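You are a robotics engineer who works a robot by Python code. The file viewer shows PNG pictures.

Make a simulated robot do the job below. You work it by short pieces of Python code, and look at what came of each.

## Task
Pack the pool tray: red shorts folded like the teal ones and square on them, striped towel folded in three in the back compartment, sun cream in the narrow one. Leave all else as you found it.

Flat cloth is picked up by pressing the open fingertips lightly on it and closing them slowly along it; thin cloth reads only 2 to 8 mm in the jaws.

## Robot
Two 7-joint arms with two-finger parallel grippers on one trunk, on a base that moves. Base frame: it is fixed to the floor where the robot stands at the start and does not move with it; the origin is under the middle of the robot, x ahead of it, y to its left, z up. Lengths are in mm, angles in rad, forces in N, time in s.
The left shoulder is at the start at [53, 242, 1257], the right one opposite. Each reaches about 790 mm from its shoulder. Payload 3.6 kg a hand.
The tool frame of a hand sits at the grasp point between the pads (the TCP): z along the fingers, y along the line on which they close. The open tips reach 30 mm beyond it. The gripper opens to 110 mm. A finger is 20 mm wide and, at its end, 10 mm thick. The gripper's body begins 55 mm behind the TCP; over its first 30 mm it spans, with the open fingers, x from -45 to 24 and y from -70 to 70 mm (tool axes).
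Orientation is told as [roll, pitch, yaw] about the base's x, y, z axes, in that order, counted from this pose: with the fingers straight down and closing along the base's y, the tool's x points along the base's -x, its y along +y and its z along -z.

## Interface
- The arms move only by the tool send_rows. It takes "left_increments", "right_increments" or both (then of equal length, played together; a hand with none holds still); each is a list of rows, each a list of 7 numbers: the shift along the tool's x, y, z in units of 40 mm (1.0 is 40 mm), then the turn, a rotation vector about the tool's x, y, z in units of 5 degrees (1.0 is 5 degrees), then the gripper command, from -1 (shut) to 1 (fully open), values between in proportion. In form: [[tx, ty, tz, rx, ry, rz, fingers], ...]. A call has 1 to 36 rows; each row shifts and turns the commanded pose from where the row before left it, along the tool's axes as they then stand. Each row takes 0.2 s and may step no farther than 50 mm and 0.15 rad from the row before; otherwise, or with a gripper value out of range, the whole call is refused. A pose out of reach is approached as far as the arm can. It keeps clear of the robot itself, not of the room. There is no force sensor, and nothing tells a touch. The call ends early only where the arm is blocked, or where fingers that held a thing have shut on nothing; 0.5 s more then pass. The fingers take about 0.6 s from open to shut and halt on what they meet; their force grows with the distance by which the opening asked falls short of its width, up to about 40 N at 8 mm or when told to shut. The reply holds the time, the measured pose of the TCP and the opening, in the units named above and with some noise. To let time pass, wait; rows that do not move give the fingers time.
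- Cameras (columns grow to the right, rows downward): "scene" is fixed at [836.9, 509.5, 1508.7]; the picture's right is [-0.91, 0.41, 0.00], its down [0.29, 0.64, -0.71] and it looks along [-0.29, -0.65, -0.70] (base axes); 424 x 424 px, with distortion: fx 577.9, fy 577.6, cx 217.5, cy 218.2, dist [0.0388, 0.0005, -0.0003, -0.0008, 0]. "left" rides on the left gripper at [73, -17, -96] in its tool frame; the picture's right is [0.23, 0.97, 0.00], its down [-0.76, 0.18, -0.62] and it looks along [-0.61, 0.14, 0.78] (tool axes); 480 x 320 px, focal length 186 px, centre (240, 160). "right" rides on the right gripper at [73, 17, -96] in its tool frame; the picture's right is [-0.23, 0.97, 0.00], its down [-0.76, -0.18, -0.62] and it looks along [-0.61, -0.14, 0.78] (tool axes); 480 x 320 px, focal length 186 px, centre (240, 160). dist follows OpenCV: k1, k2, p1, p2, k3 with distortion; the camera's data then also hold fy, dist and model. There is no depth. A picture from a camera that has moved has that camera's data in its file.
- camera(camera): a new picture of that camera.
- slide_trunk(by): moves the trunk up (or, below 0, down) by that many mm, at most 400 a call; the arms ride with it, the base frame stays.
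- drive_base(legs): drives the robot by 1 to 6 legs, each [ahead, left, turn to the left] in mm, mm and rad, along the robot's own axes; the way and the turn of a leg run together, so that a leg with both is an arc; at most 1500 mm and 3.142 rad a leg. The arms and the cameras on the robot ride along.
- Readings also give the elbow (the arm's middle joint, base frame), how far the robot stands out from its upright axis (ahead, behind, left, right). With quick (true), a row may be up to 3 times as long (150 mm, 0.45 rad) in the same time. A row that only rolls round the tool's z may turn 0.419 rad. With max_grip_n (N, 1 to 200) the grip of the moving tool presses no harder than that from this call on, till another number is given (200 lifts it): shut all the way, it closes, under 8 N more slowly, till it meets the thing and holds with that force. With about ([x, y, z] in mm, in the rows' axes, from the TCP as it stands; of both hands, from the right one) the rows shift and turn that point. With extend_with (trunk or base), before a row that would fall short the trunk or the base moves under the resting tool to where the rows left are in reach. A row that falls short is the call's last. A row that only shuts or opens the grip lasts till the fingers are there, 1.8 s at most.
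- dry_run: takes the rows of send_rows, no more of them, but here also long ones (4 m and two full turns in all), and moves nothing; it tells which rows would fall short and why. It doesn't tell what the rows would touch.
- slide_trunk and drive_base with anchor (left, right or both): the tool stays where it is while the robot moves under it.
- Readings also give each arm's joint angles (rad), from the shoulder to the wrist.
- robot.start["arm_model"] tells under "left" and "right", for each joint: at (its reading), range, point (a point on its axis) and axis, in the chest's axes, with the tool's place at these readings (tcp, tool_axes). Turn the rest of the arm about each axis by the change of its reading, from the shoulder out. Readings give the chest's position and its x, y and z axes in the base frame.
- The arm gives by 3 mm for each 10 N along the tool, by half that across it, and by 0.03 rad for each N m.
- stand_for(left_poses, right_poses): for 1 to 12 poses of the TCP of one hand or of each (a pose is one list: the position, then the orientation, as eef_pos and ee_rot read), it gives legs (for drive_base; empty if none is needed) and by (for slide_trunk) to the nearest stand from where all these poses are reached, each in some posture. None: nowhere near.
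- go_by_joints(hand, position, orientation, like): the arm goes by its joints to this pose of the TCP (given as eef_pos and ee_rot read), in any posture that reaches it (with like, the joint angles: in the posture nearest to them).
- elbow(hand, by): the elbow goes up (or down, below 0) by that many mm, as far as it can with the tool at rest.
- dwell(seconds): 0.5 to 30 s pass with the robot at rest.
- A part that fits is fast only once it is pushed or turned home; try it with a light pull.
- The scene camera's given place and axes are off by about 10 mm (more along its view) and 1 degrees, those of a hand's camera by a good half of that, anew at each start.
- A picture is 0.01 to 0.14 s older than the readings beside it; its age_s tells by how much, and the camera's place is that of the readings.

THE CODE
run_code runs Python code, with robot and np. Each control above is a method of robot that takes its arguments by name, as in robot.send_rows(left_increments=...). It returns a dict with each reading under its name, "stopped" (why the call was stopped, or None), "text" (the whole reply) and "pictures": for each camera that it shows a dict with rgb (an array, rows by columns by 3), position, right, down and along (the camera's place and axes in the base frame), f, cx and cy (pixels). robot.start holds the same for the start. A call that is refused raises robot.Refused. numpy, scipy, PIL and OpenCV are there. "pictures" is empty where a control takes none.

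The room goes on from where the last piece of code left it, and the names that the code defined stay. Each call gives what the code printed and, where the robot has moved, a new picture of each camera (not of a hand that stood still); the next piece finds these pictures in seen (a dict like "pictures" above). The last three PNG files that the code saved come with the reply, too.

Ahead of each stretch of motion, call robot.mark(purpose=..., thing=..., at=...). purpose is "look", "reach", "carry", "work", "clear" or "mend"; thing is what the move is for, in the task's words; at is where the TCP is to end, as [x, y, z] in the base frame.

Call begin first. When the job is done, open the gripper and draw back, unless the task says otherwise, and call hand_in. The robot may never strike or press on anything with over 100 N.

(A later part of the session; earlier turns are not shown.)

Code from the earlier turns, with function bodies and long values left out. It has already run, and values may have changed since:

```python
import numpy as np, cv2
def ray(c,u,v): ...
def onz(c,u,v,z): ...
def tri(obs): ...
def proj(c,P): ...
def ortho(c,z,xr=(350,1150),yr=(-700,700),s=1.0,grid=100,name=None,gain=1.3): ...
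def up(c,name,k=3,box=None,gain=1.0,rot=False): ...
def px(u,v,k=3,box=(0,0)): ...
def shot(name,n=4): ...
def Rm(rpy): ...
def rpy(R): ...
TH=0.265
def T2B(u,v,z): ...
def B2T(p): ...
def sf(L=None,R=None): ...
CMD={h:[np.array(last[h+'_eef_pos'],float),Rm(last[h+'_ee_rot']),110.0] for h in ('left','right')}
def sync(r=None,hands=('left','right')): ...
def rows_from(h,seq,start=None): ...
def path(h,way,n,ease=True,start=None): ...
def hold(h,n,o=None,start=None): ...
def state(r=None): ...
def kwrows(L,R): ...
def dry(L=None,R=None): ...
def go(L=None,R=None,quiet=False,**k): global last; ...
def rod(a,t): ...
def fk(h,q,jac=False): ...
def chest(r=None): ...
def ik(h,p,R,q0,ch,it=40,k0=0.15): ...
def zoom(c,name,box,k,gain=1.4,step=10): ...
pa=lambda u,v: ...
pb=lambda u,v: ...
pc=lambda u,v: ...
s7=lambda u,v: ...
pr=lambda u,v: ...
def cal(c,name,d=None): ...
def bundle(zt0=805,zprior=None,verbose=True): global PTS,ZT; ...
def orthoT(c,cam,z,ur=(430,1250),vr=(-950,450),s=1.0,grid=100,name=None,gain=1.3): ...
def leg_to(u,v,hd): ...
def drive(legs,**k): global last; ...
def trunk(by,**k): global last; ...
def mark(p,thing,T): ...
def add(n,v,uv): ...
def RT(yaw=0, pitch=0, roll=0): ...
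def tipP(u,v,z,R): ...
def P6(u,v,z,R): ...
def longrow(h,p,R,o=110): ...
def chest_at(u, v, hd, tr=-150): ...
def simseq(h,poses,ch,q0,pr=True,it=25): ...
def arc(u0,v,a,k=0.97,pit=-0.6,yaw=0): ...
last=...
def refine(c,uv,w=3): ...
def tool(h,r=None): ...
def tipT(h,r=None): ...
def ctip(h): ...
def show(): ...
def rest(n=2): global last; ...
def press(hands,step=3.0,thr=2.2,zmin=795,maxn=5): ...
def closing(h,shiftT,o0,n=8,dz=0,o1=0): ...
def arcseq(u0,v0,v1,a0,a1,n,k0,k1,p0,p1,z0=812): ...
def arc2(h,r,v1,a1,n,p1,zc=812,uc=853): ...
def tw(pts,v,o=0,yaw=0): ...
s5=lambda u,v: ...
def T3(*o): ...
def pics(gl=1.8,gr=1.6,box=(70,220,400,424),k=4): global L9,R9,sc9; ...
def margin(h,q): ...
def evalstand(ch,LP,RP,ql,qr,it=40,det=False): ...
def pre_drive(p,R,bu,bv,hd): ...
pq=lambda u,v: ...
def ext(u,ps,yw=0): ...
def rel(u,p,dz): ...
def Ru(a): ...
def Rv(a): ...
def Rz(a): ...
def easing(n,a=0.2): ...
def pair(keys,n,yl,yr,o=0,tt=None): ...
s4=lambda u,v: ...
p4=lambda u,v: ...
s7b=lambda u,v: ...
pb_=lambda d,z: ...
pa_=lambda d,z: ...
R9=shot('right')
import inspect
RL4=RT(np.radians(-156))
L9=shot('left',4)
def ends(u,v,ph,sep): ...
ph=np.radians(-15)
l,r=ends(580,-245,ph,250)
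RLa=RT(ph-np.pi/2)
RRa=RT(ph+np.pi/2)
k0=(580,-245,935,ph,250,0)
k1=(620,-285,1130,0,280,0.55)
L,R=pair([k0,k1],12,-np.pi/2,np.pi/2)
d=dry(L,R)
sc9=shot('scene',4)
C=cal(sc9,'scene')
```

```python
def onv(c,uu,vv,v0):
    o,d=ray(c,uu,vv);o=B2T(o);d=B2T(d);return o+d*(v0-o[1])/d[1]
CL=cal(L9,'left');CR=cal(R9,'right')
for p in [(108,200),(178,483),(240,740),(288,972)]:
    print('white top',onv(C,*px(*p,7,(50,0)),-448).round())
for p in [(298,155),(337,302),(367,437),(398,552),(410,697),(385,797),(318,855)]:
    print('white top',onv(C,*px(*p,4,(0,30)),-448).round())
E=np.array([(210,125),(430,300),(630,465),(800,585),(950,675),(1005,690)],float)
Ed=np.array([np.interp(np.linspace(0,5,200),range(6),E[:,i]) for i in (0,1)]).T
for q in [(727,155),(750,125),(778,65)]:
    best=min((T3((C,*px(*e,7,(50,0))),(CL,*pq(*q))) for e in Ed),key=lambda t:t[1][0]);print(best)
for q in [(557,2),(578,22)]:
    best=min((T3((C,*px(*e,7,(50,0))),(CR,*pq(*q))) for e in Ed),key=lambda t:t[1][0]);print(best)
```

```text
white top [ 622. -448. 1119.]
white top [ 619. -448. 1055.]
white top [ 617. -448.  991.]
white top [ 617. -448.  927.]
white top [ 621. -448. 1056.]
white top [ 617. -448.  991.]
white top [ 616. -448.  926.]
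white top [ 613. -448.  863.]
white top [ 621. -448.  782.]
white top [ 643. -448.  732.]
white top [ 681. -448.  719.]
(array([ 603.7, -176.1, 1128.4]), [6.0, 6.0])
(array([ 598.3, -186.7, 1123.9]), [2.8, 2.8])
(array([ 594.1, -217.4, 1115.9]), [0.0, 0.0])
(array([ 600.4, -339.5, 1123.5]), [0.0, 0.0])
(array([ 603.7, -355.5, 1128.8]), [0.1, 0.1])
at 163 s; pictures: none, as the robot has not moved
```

```python
ql=np.array(last['left_joint angles']);qr=np.array(last['right_joint angles'])
ch0=chest_at(147.7,-264.9,0.003,0)
print(robot.start['arm_model']['left']['joints'] if 'joints' in robot.start['arm_model']['left'] else robot.start['arm_model']['left'])
for keys in ([k1,(635,-305,1300,0,286,0.9),(650,-305,1400,0,286,1.1),(700,-290,1480,0,286,1.3)],):
    L,R=pair(keys,14,-np.pi/2,np.pi/2)
    simseq('left',[(p,Q) for p,Q,o in L[1::2]],ch0,ql);simseq('right',[(p,Q) for p,Q,o in R[1::2]],ch0,qr)
    dry(L,R)
```

```text
{'at': [1.51756, 0.65345, -1.2411, 1.50762, 2.25008, -2.25723, 1.6366], 'range': [[-1.15192, 2.96706], [-0.40143, 2.56563], [-2.56563, 2.56563], [0.03491, 2.51327], [-2.86234, 2.86234], [-2.86234, 2.86234], [-3.00197, 3.00197]], 'point': [[19.3, 173.6, 0.2], [19.3, 241.7, 0.2], [93.5, 298.6, -3.7], [283.9, 409.4, -4.3], [364.9, 363.0, 20.7], [490.3, 223.6, 77.4], [495.6, 223.5, 22.7]], 'axis': [[0.0, -1.0, 0.0], [0.0526, 0.0, 0.9986], [-0.7929, -0.6079, 0.0418], [0.1467, -0.257, -0.9552], [-0.6404, 0.7113, -0.2897], [-0.908, 0.0549, 0.4153], [-0.0953, 0.0033, 0.9954]], 'slides': [False, False, False, False, False, False, False], 'tcp': [508.4, 223.0, -111.7], 'tool_axes': [[-0.9954, -0.0042, -0.0953], [-0.0039, 1.0, -0.0037], [0.0953, -0.0033, -0.9954]]}
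   left [ 604. -149. 1178.] [ 1.75  0.62 -1.38  2.17  1.88 -2.1   0.63] 0 [ 468.  135. 1284.]
   left [ 606. -157. 1237.] [ 1.99  0.6  -1.48  2.16  1.89 -2.01  0.63] 0 [ 457.  130. 1347.]
   left [ 610. -162. 1299.] [ 2.16  0.58 -1.5   2.12  1.89 -1.97  0.6 ] 0 [ 441.  125. 1390.]
   left [ 615. -162. 1362.] [ 2.27  0.57 -1.48  2.06  1.88 -1.97  0.54] 0 [ 426.  121. 1417.]
   left [ 626. -162. 1422.] [ 2.32  0.55 -1.43  1.96  1.81 -1.97  0.45] 0 [ 420.  116. 1431.]
   left [ 656. -152. 1471.] [ 2.28  0.54 -1.36  1.84  1.64 -1.92  0.29] 0 [ 426.  112. 1425.]
   left [ 671. -147. 1488.] [ 2.25  0.53 -1.33  1.78  1.55 -1.88  0.22] 0 [ 431.  110. 1419.]
   right [ 604. -430. 1178.] [ 1.7   0.79 -1.32  2.23  1.86 -2.07  0.51] 0 [ 441. -707. 1273.]
   right [ 606. -441. 1237.] [ 1.91  0.84 -1.38  2.25  1.88 -2.    0.47] 0 [ 423. -718. 1318.]
   right [ 610. -448. 1299.] [ 2.08  0.85 -1.4   2.22  1.88 -1.97  0.41] 0 [ 407. -722. 1352.]
   right [ 615. -448. 1362.] [ 2.19  0.83 -1.39  2.16  1.87 -1.96  0.36] 0 [ 398. -717. 1378.]
   right [ 626. -448. 1422.] [ 2.25  0.8  -1.35  2.06  1.8  -1.94  0.28] 0 [ 396. -709. 1394.]
   right [ 656. -438. 1471.] [ 2.23  0.71 -1.3   1.91  1.64 -1.89  0.17] 0 [ 411. -689. 1400.]
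   right [ 671. -433. 1488.] [ 2.21  0.67 -1.28  1.84  1.55 -1.85  0.12] 0 [ 420. -678. 1400.]
every row is in reach
at 163 s; pictures: scene
```

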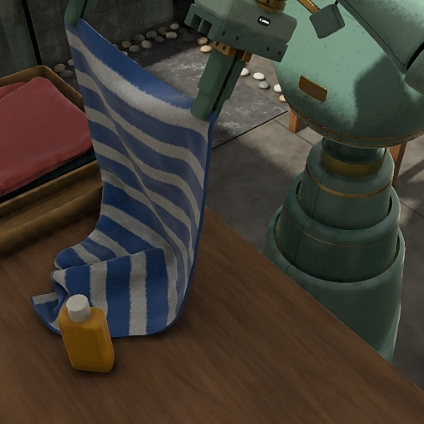

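```python
k2=(660,-305,1478,0,286,1.15)
L,R=pair([k1,(635,-305,1300,0,286,0.9),k2],18,-np.pi/2,np.pi/2)
d=dry(L,R)
if 'every row' in d['text']:
    mark('work','striped towel',B2T(L[-1][0]))
    go(L,R);pics(box=(0,0,330,380),k=3)
```

```text
every row is in reach
left T [ 631.6 -161.7 1490.2] rpy [ 1.15   0.    -1.305] open 3.6 | cmd-meas [ 1.1 -0.1  0.1] q [ 2.11  0.39 -1.01  1.76  1.88 -2.41  0.43] elb [ 462.   75. 1401.]
right T [ 634.1 -448.5 1491.3] rpy [-1.143 -0.003  1.841] open 2.5 | cmd-meas [-1.5  0.1 -1. ] q [ 2.    0.57 -0.85  1.84  1.91 -2.44  0.28] elb [ 453. -655. 1367.]
base T [ 147.7 -264.9] 0.268 chest [ 182. -264. 1258.] [0.9605, 0.2626, -0.0916] t 167.0 stopped None [520.0, 330.0, 410.0, 470.0] [-372.0, 392.0]
at 168 s; pictures: scene, right, left, a.png, b.png, c.png
```

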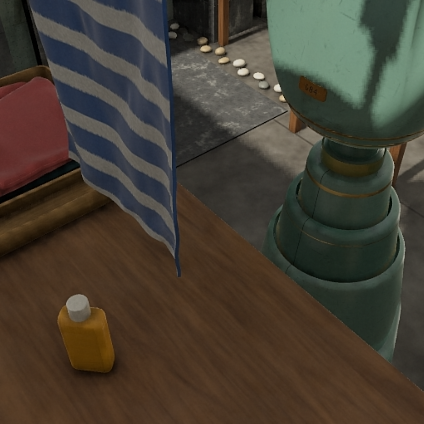

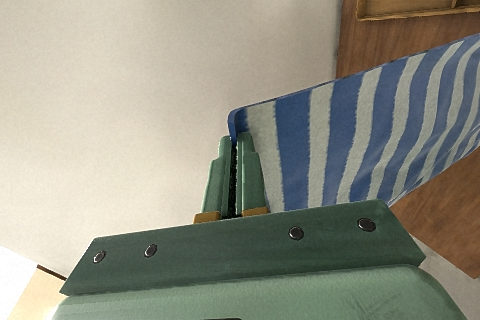

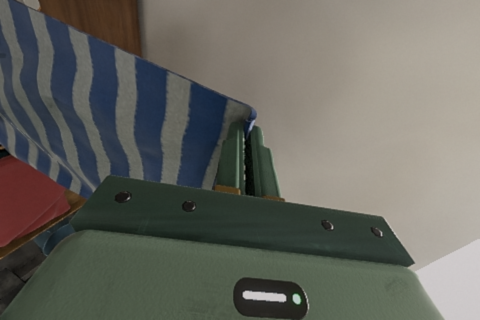

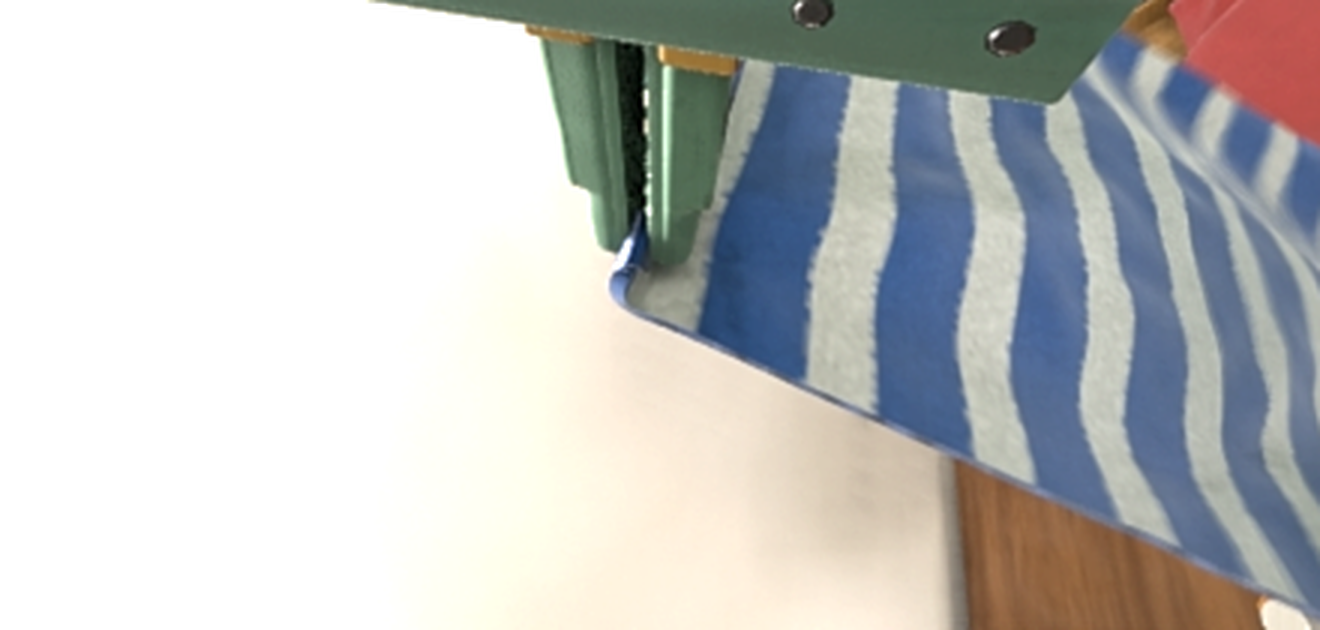

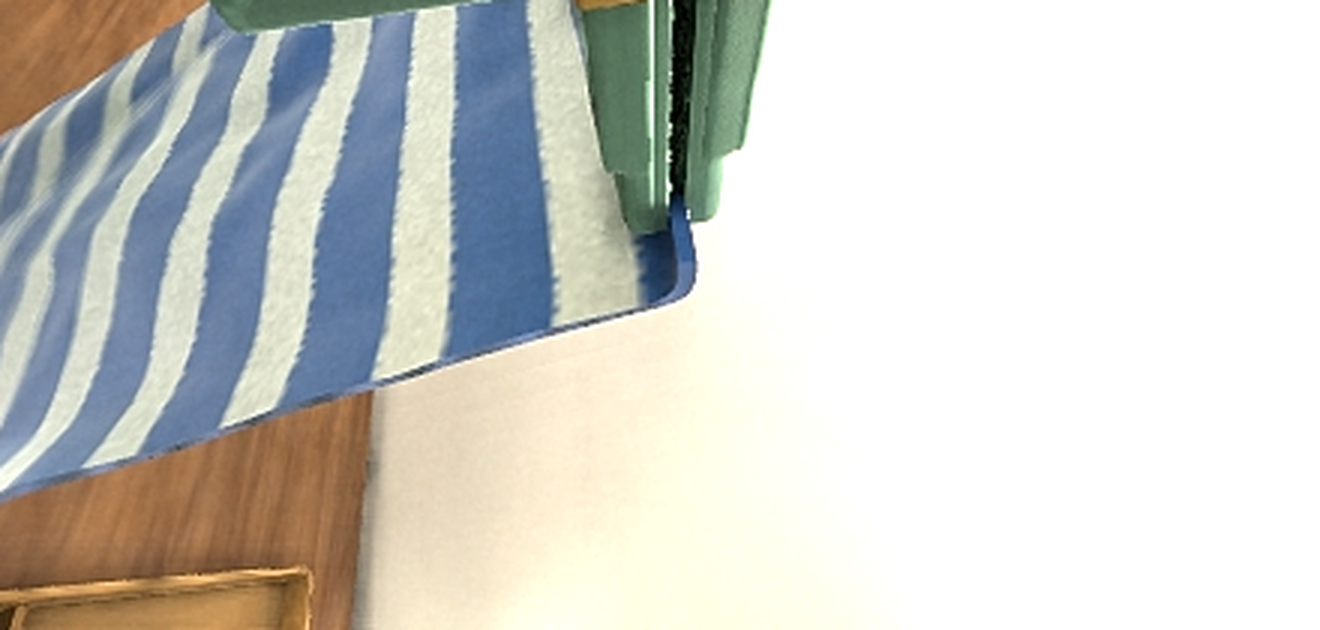

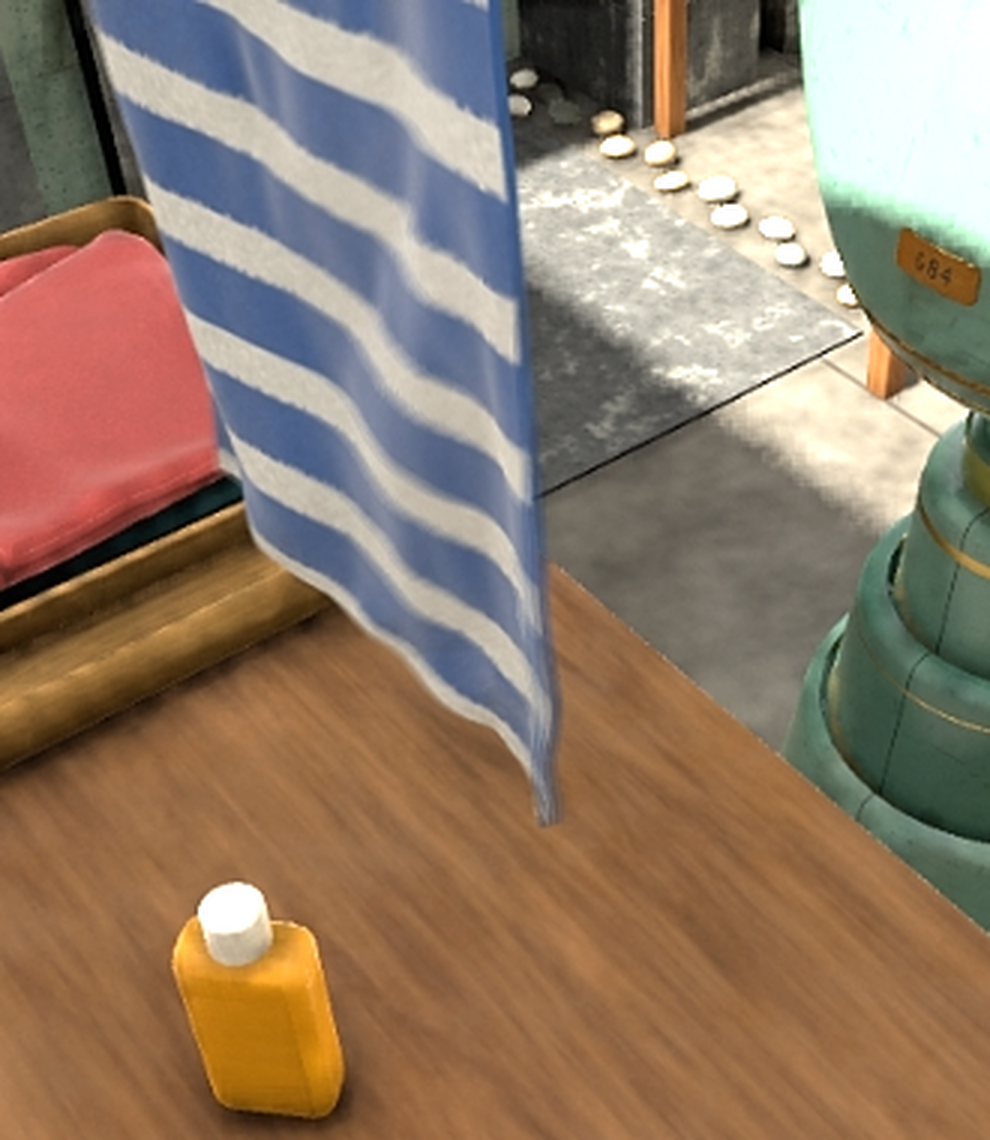

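```python
sc9=shot('scene',3);C=cal(sc9,'scene');L9=shot('left',3);R9=shot('right',3)
up(sc9,'c.png',gain=2.1,k=5,box=(20,60,220,300));up(L9,'a.png',gain=1.8,k=3,rot=True);up(R9,'b.png',gain=1.3,k=3,rot=True)
def onu(c,uu,vv,u0):
    o,d=ray(c,uu,vv);o=B2T(o);d=B2T(d);return o+d*(u0-o[0])/d[0]
for p in [(505,130),(520,300),(530,455),(538,590),(545,700),(550,825)]:
    print(onv(C,*px(*p,3),-137).round(),onu(C,*px(*p,3),668).round())
for p in [(100,35),(145,185),(188,318),(228,430),(258,540),(222,470),(400,655)]:
    print(onv(C,*px(*p,3),-473).round(),onu(C,*px(*p,3),668).round())
```

```text
[ 662. -137. 1238.] [ 668. -128. 1243.]
[ 661. -137. 1177.] [ 668. -127. 1184.]
[ 662. -137. 1112.] [ 668. -128. 1120.]
[ 663. -137. 1046.] [ 668. -129. 1055.]
[ 664. -137.  985.] [ 668. -130.  993.]
[ 666. -137.  907.] [ 668. -134.  911.]
[ 651. -473. 1142.] [ 668. -429. 1164.]
[ 647. -473. 1066.] [ 668. -420. 1097.]
[ 642. -473.  988.] [ 668. -407. 1033.]
[ 634. -473.  911.] [ 668. -390.  977.]
[ 631. -473.  829.] [ 668. -384.  910.]
[ 643. -473.  888.] [ 668. -410.  940.]
[ 551. -473.  683.] [ 668. -248.  929.]
at 171 s; pictures: c.png, a.png, b.png
```

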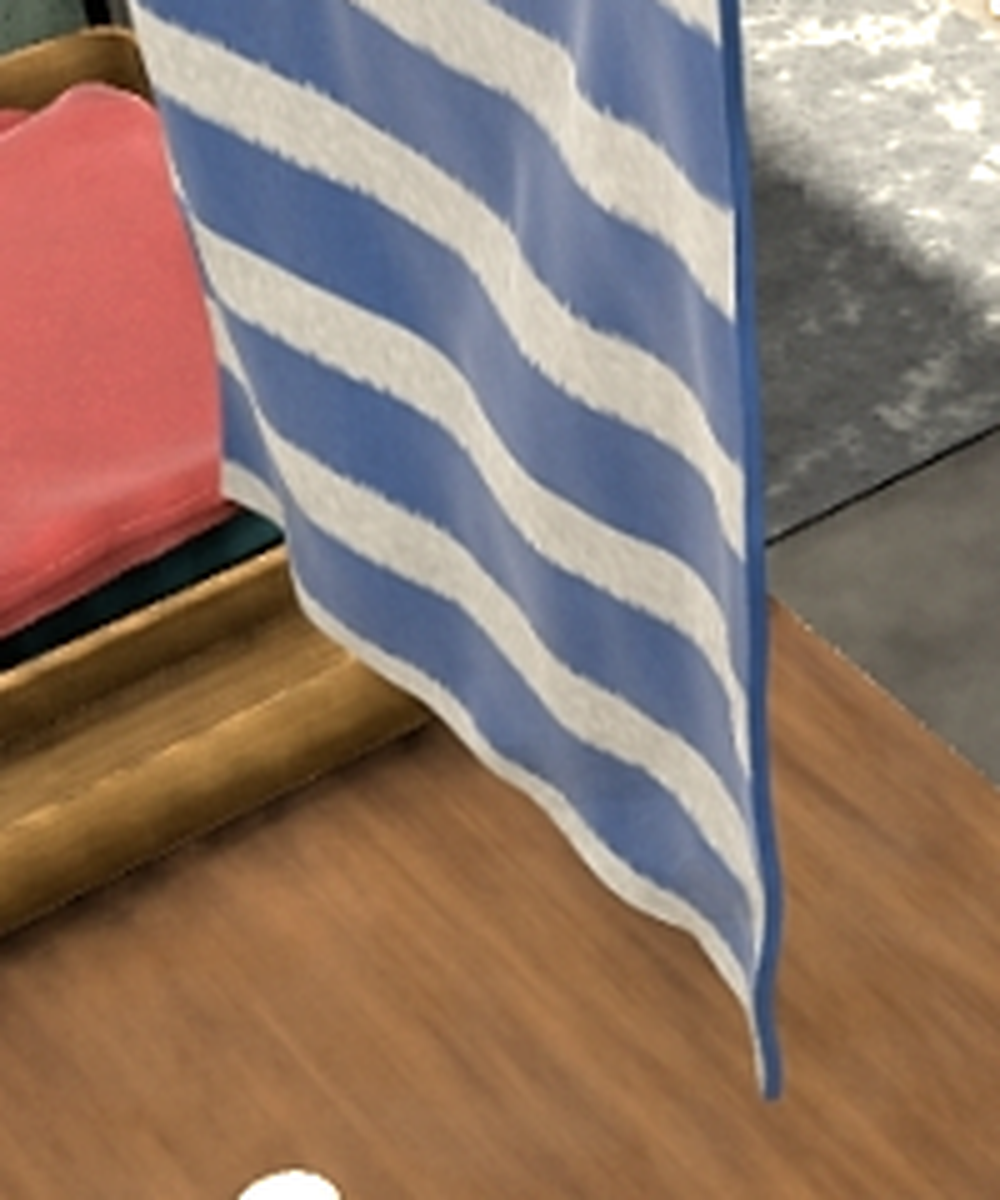

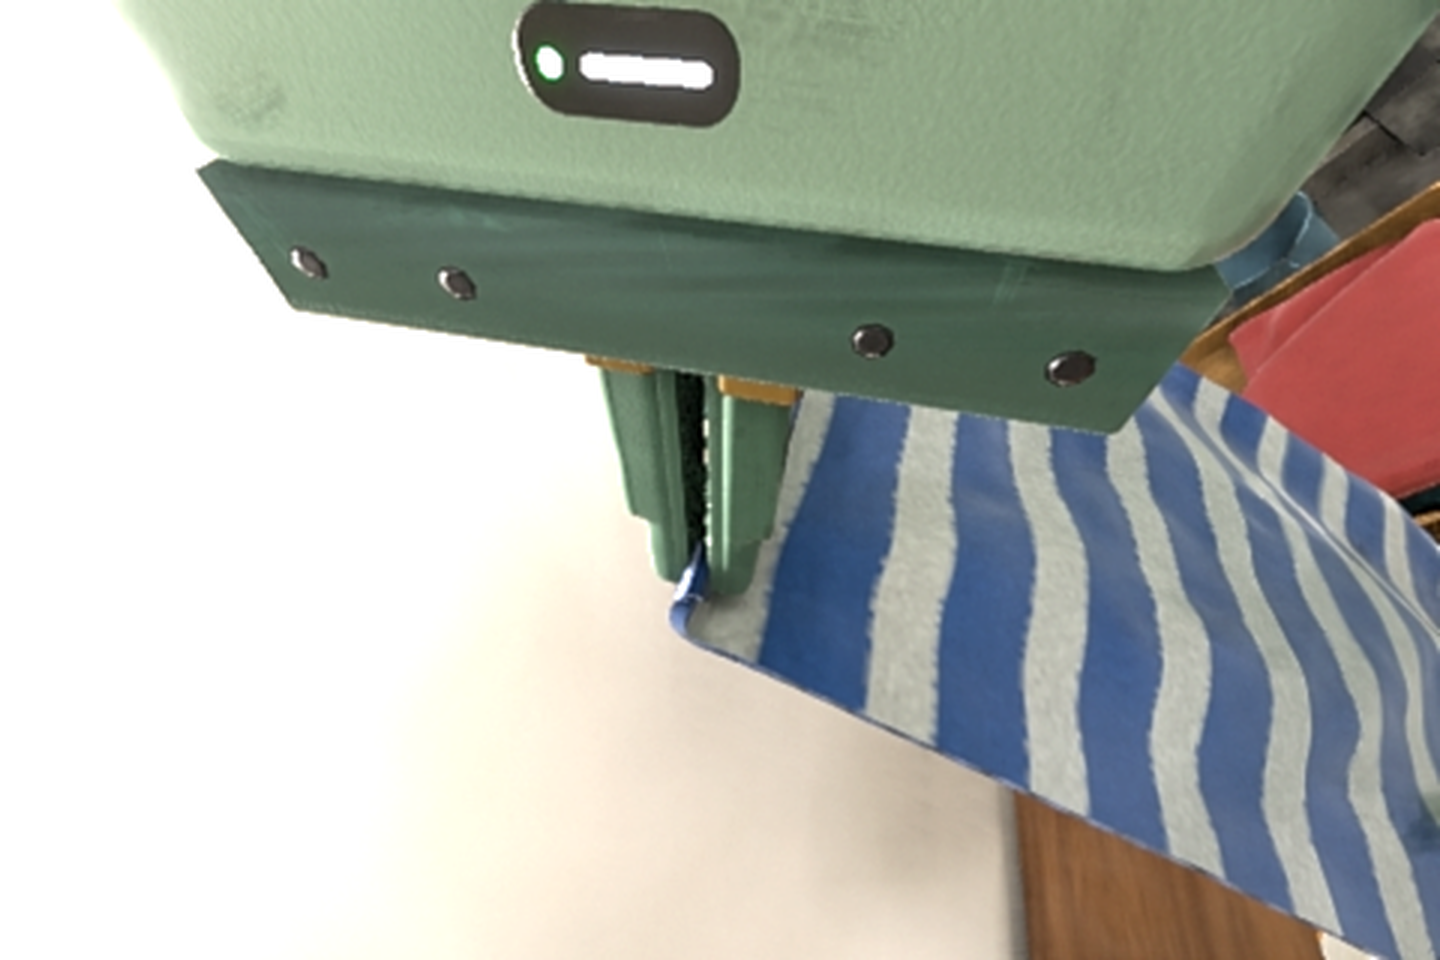

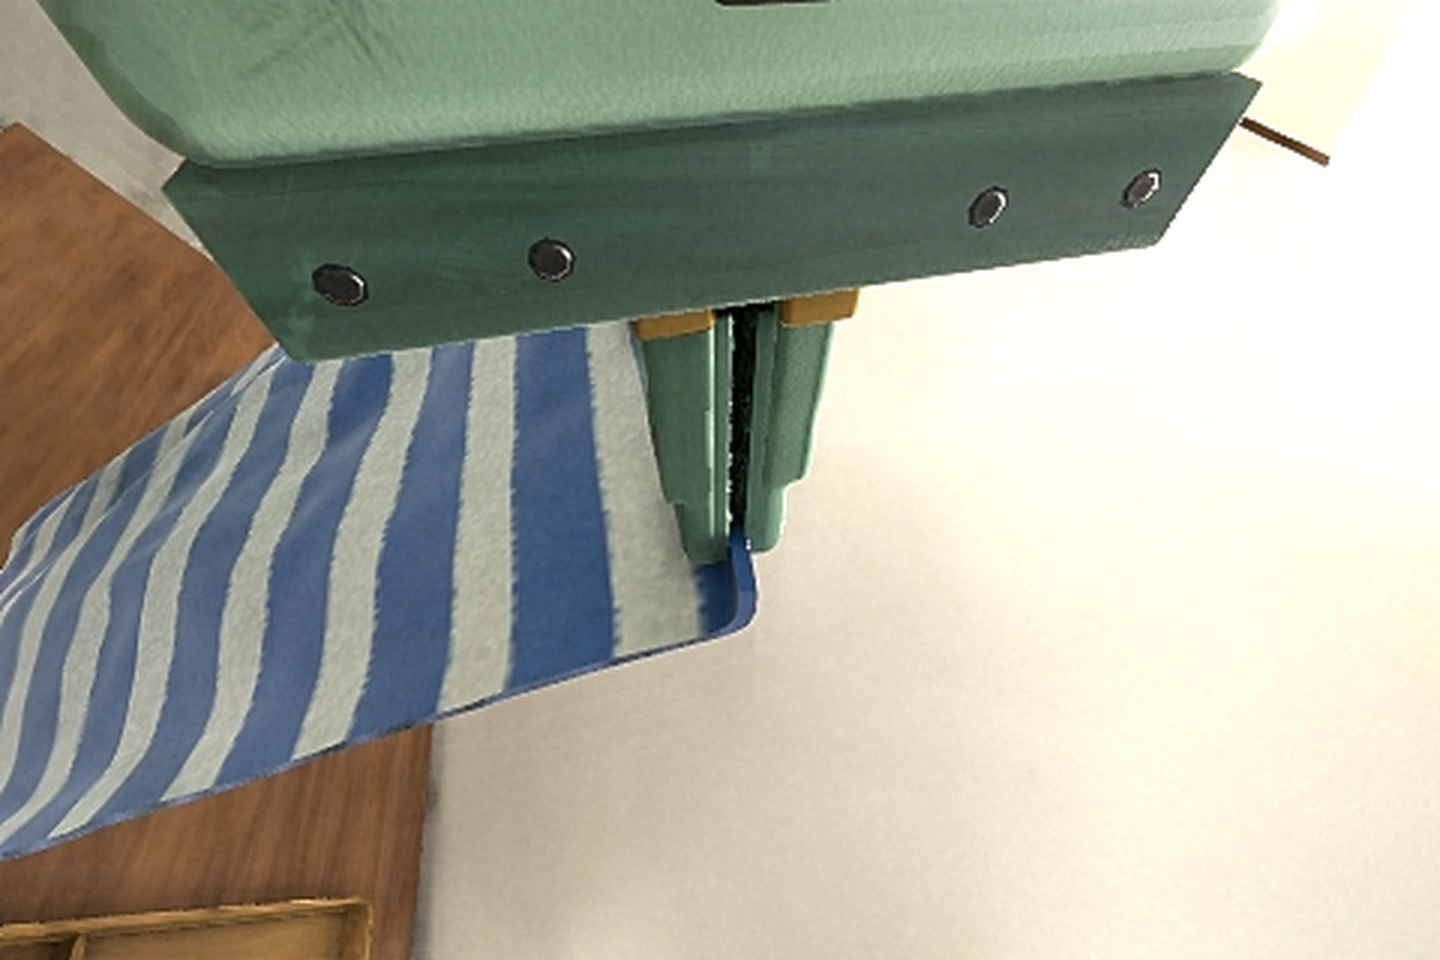

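```python
ql=np.array(last['left_joint angles']);qr=np.array(last['right_joint angles'])
def PP(u,z,ln,v=-641,sep=288):
    Q1=Rv(-ln)@RT(-np.pi/2);Q2=Rv(-ln)@RT(np.pi/2)
    return (tipP(u,v+sep/2,z,Q1),Q1),(tipP(u,v-sep/2,z,Q2),Q2)
for base in [(275,-641,0),(335,-520,-0.15),(335,-520,-0.25),(360,-480,-0.3)]:
  for tr in (0,):
    ch=chest_at(*base,tr);print(base,tr)
    for u,z,lns in [(1095,1400,(0.9,1.15,1.4)),(980,1290,(0.6,0.8,1.0)),(870,1190,(0.4,0.6)),(1075,1010,(0.5,0.7,0.9,1.1)),(885,835,(0.4,0.55))]:
        out=[]
        for ln in lns:
            a,b=PP(u,z,ln);r=evalstand(ch,[a],[b],ql,qr,det=True);out.append((ln,r[0][3],r[1][3],r[0][2][3],r[1][2][3]))
        print('  ',u,z,out)
```

```text
(275, -641, 0) 0
   1095 1400 [(0.9, -3.52, -5.61, 0.18, 0.38), (1.15, -8.67, -0.6, 0.05, 0.42), (1.4, 0.14, 0.14, 0.64, 0.64)]
   980 1290 [(0.6, 0.26, 0.26, 0.76, 0.76), (0.8, 0.63, 0.63, 1.13, 1.13), (1.0, 0.77, 0.74, 1.37, 1.37)]
   870 1190 [(0.4, 0.84, 0.82, 1.46, 1.46), (0.6, 0.84, 0.84, 1.68, 1.68)]
   1075 1010 [(0.5, -6.47, -5.4, 0.35, 0.41), (0.7, -26.1, -24.7, 0.05, 0.05), (0.9, 0.04, 0.04, 0.54, 0.54), (1.1, 0.26, 0.26, 0.76, 0.76)]
   885 835 [(0.4, 0.69, 0.69, 1.19, 1.19), (0.55, 0.82, 0.81, 1.32, 1.32)]
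(335, -520, -0.15) 0
   1095 1400 [(0.9, -0.9, -15.87, 0.35, 0.34), (1.15, 0.4, 0.07, 0.9, 0.57), (1.4, 0.64, 0.47, 1.17, 0.97)]
   980 1290 [(0.6, 0.69, 0.54, 1.21, 1.04), (0.8, 0.77, 0.81, 1.45, 1.33), (1.0, 0.82, 0.86, 1.64, 1.55)]
   870 1190 [(0.4, 0.72, 0.81, 1.71, 1.63), (0.6, 0.63, 0.68, 1.88, 1.83)]
   1075 1010 [(0.5, 0.14, -1.3, 0.65, 0.05), (0.7, 0.48, 0.13, 0.98, 0.63), (0.9, 0.66, 0.42, 1.16, 0.92), (1.1, 0.72, 0.55, 1.24, 1.05)]
   885 835 [(0.4, 0.79, 0.88, 1.48, 1.38), (0.55, 0.81, 0.97, 1.56, 1.49)]
(335, -520, -0.25) 0
   1095 1400 [(0.9, 0.14, -2.21, 0.64, 0.05), (1.15, 0.59, -19.06, 1.09, 0.05), (1.4, 0.8, 0.23, 1.32, 0.73)]
   980 1290 [(0.6, 0.78, 0.33, 1.36, 0.83), (0.8, 0.82, 0.65, 1.58, 1.18), (1.0, 0.76, 0.72, 1.75, 1.42)]
   870 1190 [(0.4, 0.69, 0.84, 1.82, 1.5), (0.6, 0.53, 0.79, 1.98, 1.72)]
   1075 1010 [(0.5, 0.43, -4.94, 0.93, 0.47), (0.7, 0.67, -24.7, 1.17, 0.05), (0.9, 0.82, 0.15, 1.32, 0.65), (1.1, 0.88, 0.33, 1.39, 0.83)]
   885 835 [(0.4, 0.92, 0.74, 1.6, 1.24), (0.55, 0.84, 0.83, 1.67, 1.37)]
(360, -480, -0.3) 0
   1095 1400 [(0.9, 0.33, -3.8, 0.83, 0.09), (1.15, 0.7, -0.51, 1.2, 0.07), (1.4, 0.81, 0.33, 1.41, 0.83)]
   980 1290 [(0.6, 0.77, 0.42, 1.44, 0.92), (0.8, 0.8, 0.69, 1.64, 1.24), (1.0, 0.71, 0.76, 1.8, 1.47)]
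   870 1190 [(0.4, 0.65, 0.83, 1.86, 1.55), (0.6, 0.5, 0.75, 2.01, 1.76)]
   1075 1010 [(0.5, 0.59, -2.32, 1.09, 0.05), (0.7, 0.79, -0.26, 1.29, 0.25), (0.9, 0.87, 0.27, 1.42, 0.77), (1.1, 0.88, 0.42, 1.48, 0.92)]
   885 835 [(0.4, 0.86, 0.8, 1.65, 1.3), (0.55, 0.8, 0.88, 1.71, 1.41)]
at 171 s; pictures: none, as the robot has not moved
```

```python
from PIL import Image,ImageDraw
im=Image.fromarray(np.clip(sc9['rgb']*1.8,0,255).astype(np.uint8)).crop((230,90,424,400)).resize((194*4,310*4),Image.BICUBIC);dr=ImageDraw.Draw(im)
a=np.linspace(0,2*np.pi,80)
for z,r,col in [(803,80,'red'),(803,110,'yellow'),(740,110,'cyan'),(650,130,'magenta'),(500,160,'white')]:
    P=np.array([T2B(147.7+r*np.cos(t),-264.9+r*np.sin(t),z) for t in a]);q=(proj(C,P)-[230,90]+.5)*4
    dr.line([tuple(x) for x in q],fill=col,width=1)
im.save('c.png')
for base in [(340,-495,-0.12),(340,-495,-0.06),(335,-510,-0.1),(325,-520,-0.08)]:
    ch=chest_at(*base,0);print(base)
    for u,z,lns in [(1095,1400,(1.15,1.3)),(870,1190,(0.4,0.6)),(1075,1010,(0.7,0.8,0.9)),(885,835,(0.55,))]:
        out=[]
        for ln in lns:
            a_,b=PP(u,z,ln);r=evalstand(ch,[a_],[b],ql,qr,det=True);out.append((ln,r[0][3],r[1][3]))
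        print('  ',u,z,out)
```

```text
(340, -495, -0.12)
   1095 1400 [(1.15, 0.27, 0.22), (1.3, 0.48, 0.45)]
   870 1190 [(0.4, 0.73, 0.8), (0.6, 0.71, 0.64)]
   1075 1010 [(0.7, 0.36, 0.28), (0.8, 0.48, 0.42), (0.9, 0.56, 0.52)]
   885 835 [(0.55, 0.7, 0.97)]
(340, -495, -0.06)
   1095 1400 [(1.15, 0.08, 0.37), (1.3, 0.35, 0.57)]
   870 1190 [(0.4, 0.66, 0.77), (0.6, 0.7, 0.58)]
   1075 1010 [(0.7, 0.19, 0.43), (0.8, 0.34, 0.54), (0.9, 0.44, 0.63)]
   885 835 [(0.55, 0.62, 0.91)]
(335, -510, -0.1)
   1095 1400 [(1.15, 0.24, 0.23), (1.3, 0.46, 0.46)]
   870 1190 [(0.4, 0.74, 0.8), (0.6, 0.71, 0.63)]
   1075 1010 [(0.7, 0.33, 0.29), (0.8, 0.45, 0.43), (0.9, 0.53, 0.52)]
   885 835 [(0.55, 0.71, 0.97)]
(325, -520, -0.08)
   1095 1400 [(1.15, 0.11, 0.18), (1.3, 0.37, 0.42)]
   870 1190 [(0.4, 0.75, 0.8), (0.6, 0.74, 0.65)]
   1075 1010 [(0.7, 0.21, 0.23), (0.8, 0.35, 0.38), (0.9, 0.45, 0.49)]
   885 835 [(0.55, 0.7, 0.99)]
at 171 s; pictures: c.png
```

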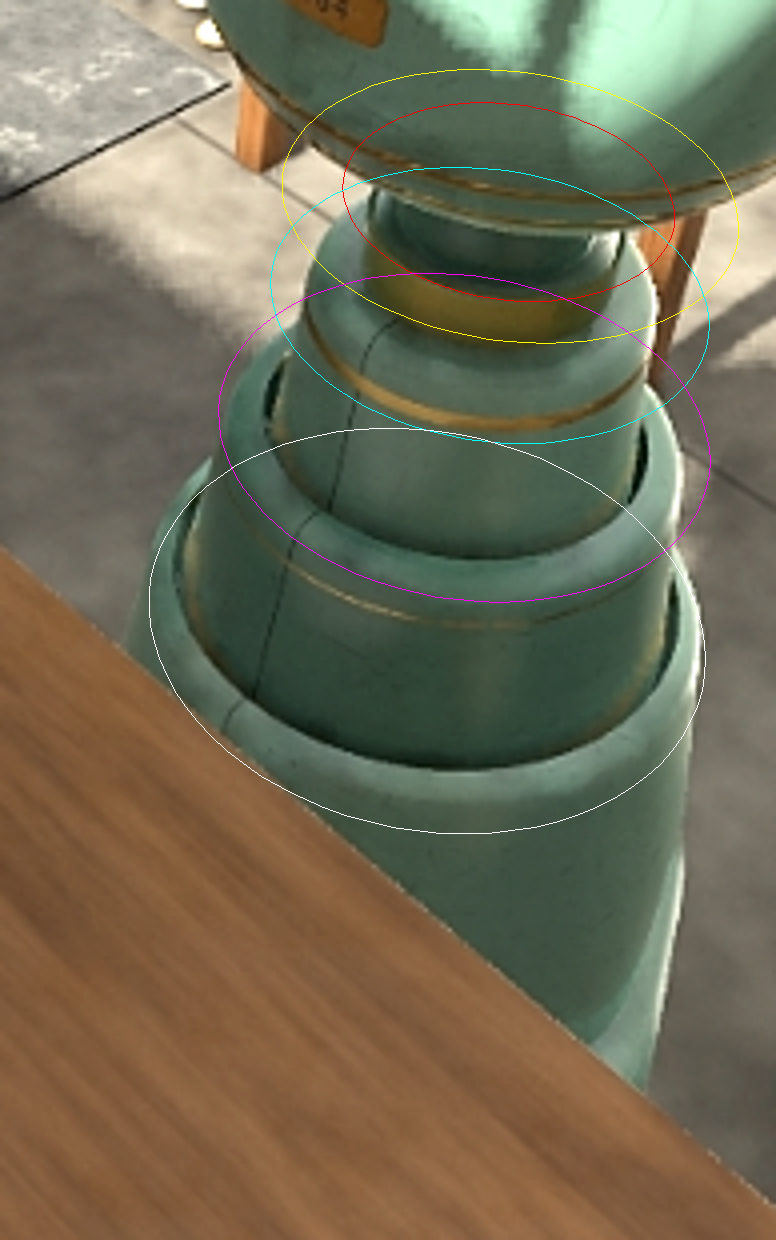

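```python
mark('carry','striped towel',(835,-455,1490))
drive([leg_to(338,-500,TH-0.11)])
show()
pics(box=(0,0,330,380),k=3)
```

```text
left T [ 829.8 -453.7 1490.4] rpy [ 1.15   0.    -1.417] open 3.6 | cmd-meas [0. 0. 0.] q [ 2.11  0.39 -1.01  1.76  1.88 -2.41  0.43] elb [ 687. -199. 1401.]
right T [ 799.7 -739.  1490.8] rpy [-1.143 -0.003  1.728] open 2.5 | cmd-meas [0. 0. 0.] q [ 2.    0.57 -0.85  1.84  1.91 -2.44  0.28] elb [ 597. -924. 1367.]
base T [ 334.6 -503.7] 0.155 chest [ 371. -505. 1258.] [0.984, 0.1528, -0.0919] t 174.3 stopped None [520.0, 320.0, 410.0, 470.0] [-372.0, 392.0]
left tip [ 857.1 -456.7 1478.1] cmd [ 857.1 -456.7 1478.1] open 3.6 rpy [ 1.15   0.    -1.417]
right tip [ 826.8 -741.9 1478.4] cmd [ 826.8 -741.9 1478.4] open 2.5 rpy [-1.143 -0.003  1.728]
at 175 s; pictures: scene, right, left, a.png, b.png, c.png
```

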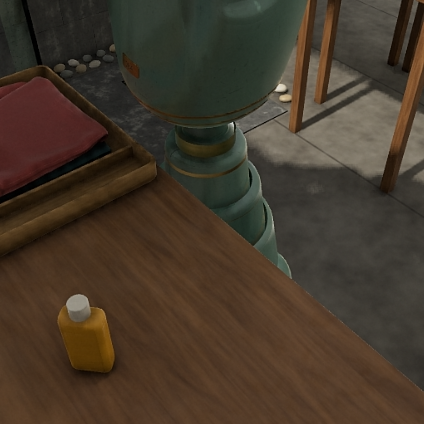

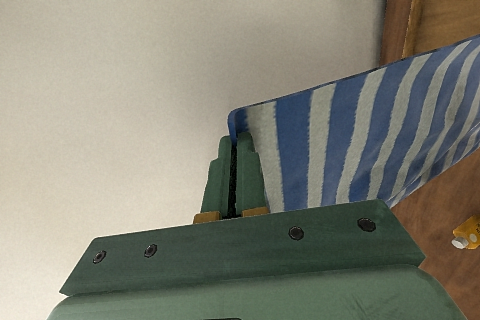

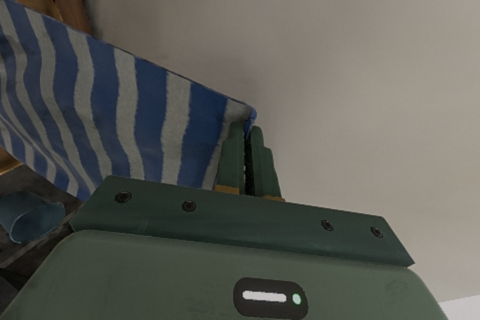

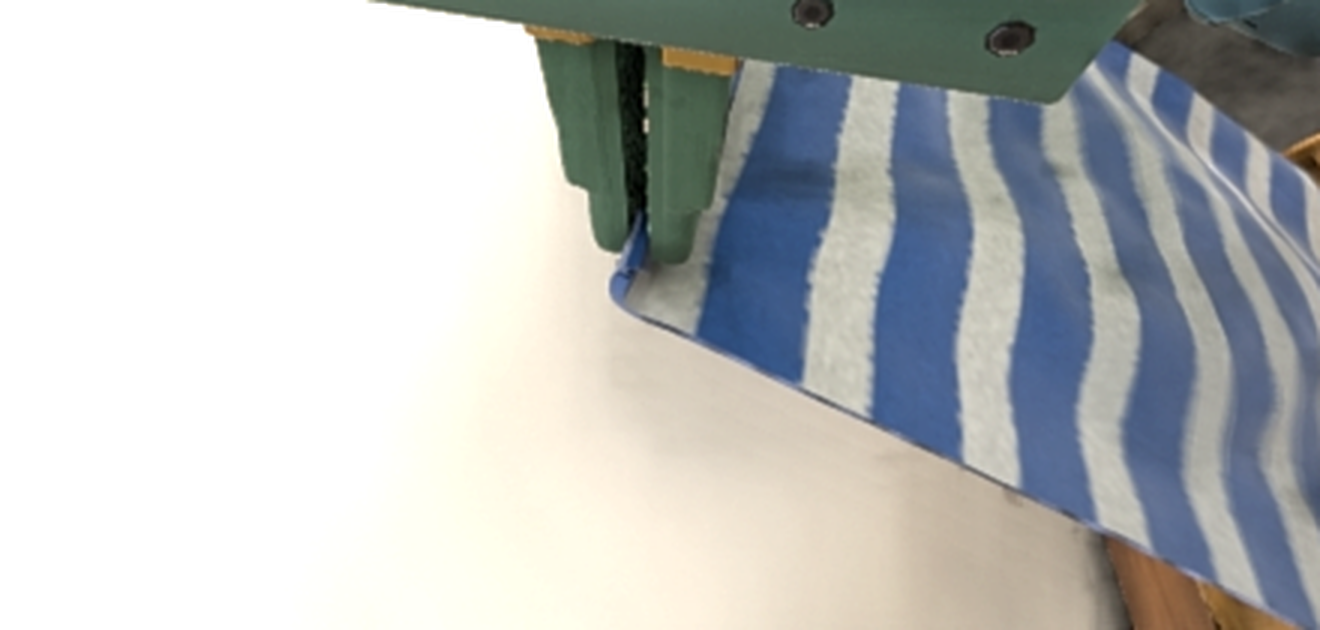

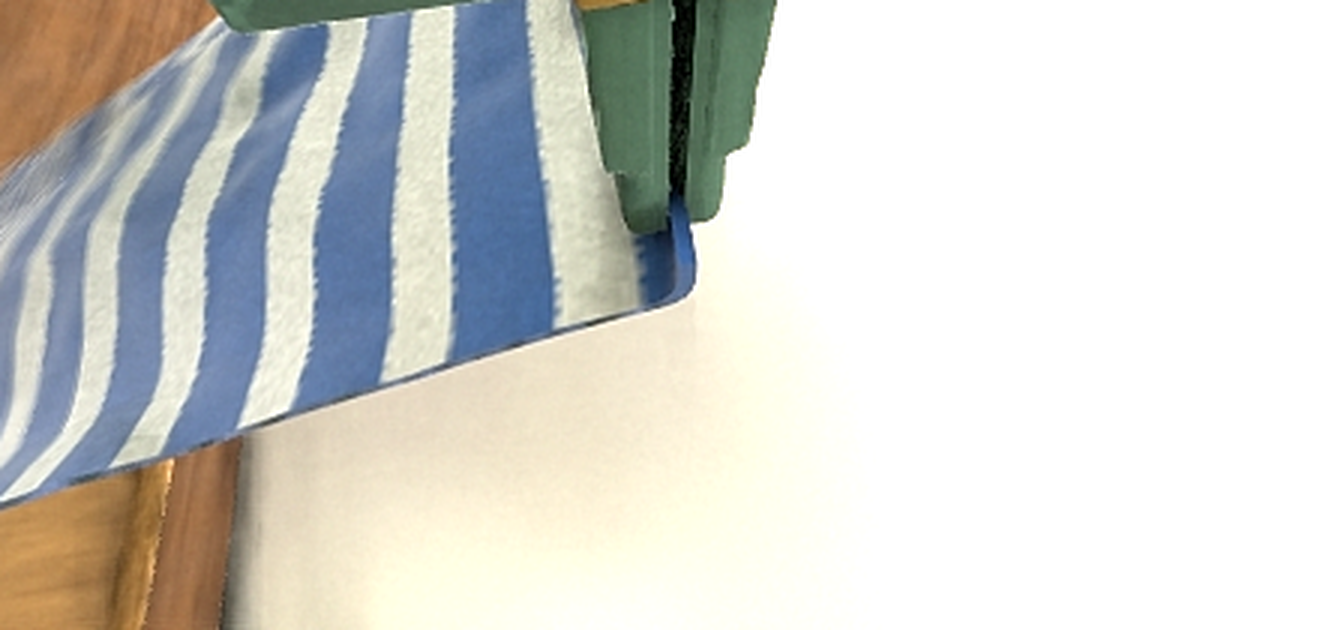

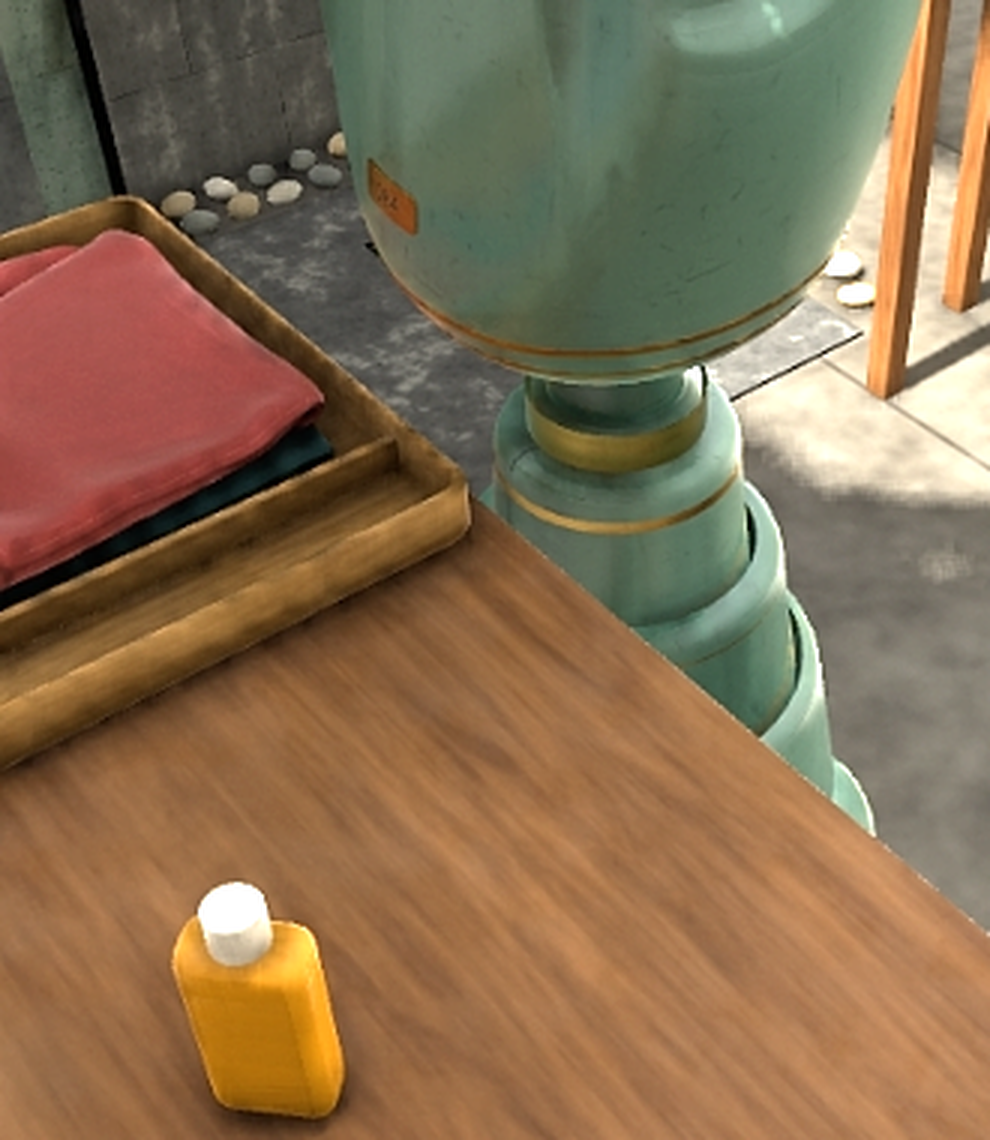

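```python
def pair2(keys,n,d0=6,d1=6,**k):
    L,R=pair(keys,n,-np.pi/2,np.pi/2,**k);ds=d0+(d1-d0)*easing(n)
    return [(p-[0,0,d],Q,o) for (p,Q,o),d in zip(L,ds)],[(p+[0,0,d],Q,o) for (p,Q,o),d in zip(R,ds)]
kA=(842,-599.3,1478.2,-0.106,286.8,1.15)
kB=(1077,-641,1408,0,287,1.25)
L,R=pair2([kA,(1040,-641,1458,0,287,1.25),kB],18,0,6)
d=dry(L,R)
if 'every row' in d['text']:
    mark('carry','striped towel',B2T(L[-1][0]))
    go(L,R);show()
    def full():
        global L9,R9
        L9=shot('left');R9=shot('right');up(L9,'a.png',gain=1.6,k=3,rot=True);up(R9,'b.png',gain=1.3,k=3,rot=True)
    full()
```

```text
every row is in reach
left T [1048.5 -496.2 1411.5] rpy [ 1.25  -0.002 -1.308] open 3.6 | cmd-meas [ 0.3 -1.2 -0. ] q [ 1.87  0.12 -1.12  1.04  0.95 -1.57 -0.2 ] elb [ 720. -289. 1334.]
right T [1048.1 -783.4 1424.7] rpy [-1.249  0.003  1.836] open 2.5 | cmd-meas [ 0.7 -1.  -1.2] q [ 1.72  0.29 -0.7   1.    0.98 -1.35 -0.86] elb [ 655. -849. 1298.]
base T [ 334.2 -503.4] 0.155 chest [ 371. -503. 1259.] [0.984, 0.1528, -0.0912] t 183.2 stopped None [770.0, 320.0, 330.0, 390.0] [-372.0, 392.0]
left tip [1077.  -496.3 1402. ] cmd [1077.  -497.5 1402. ] open 3.6 rpy [ 1.25  -0.002 -1.308]
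right tip [1076.6 -783.4 1415.2] cmd [1077.  -784.5 1414. ] open 2.5 rpy [-1.249  0.003  1.836]
at 184 s; pictures: scene, right, left, a.png, b.png
```

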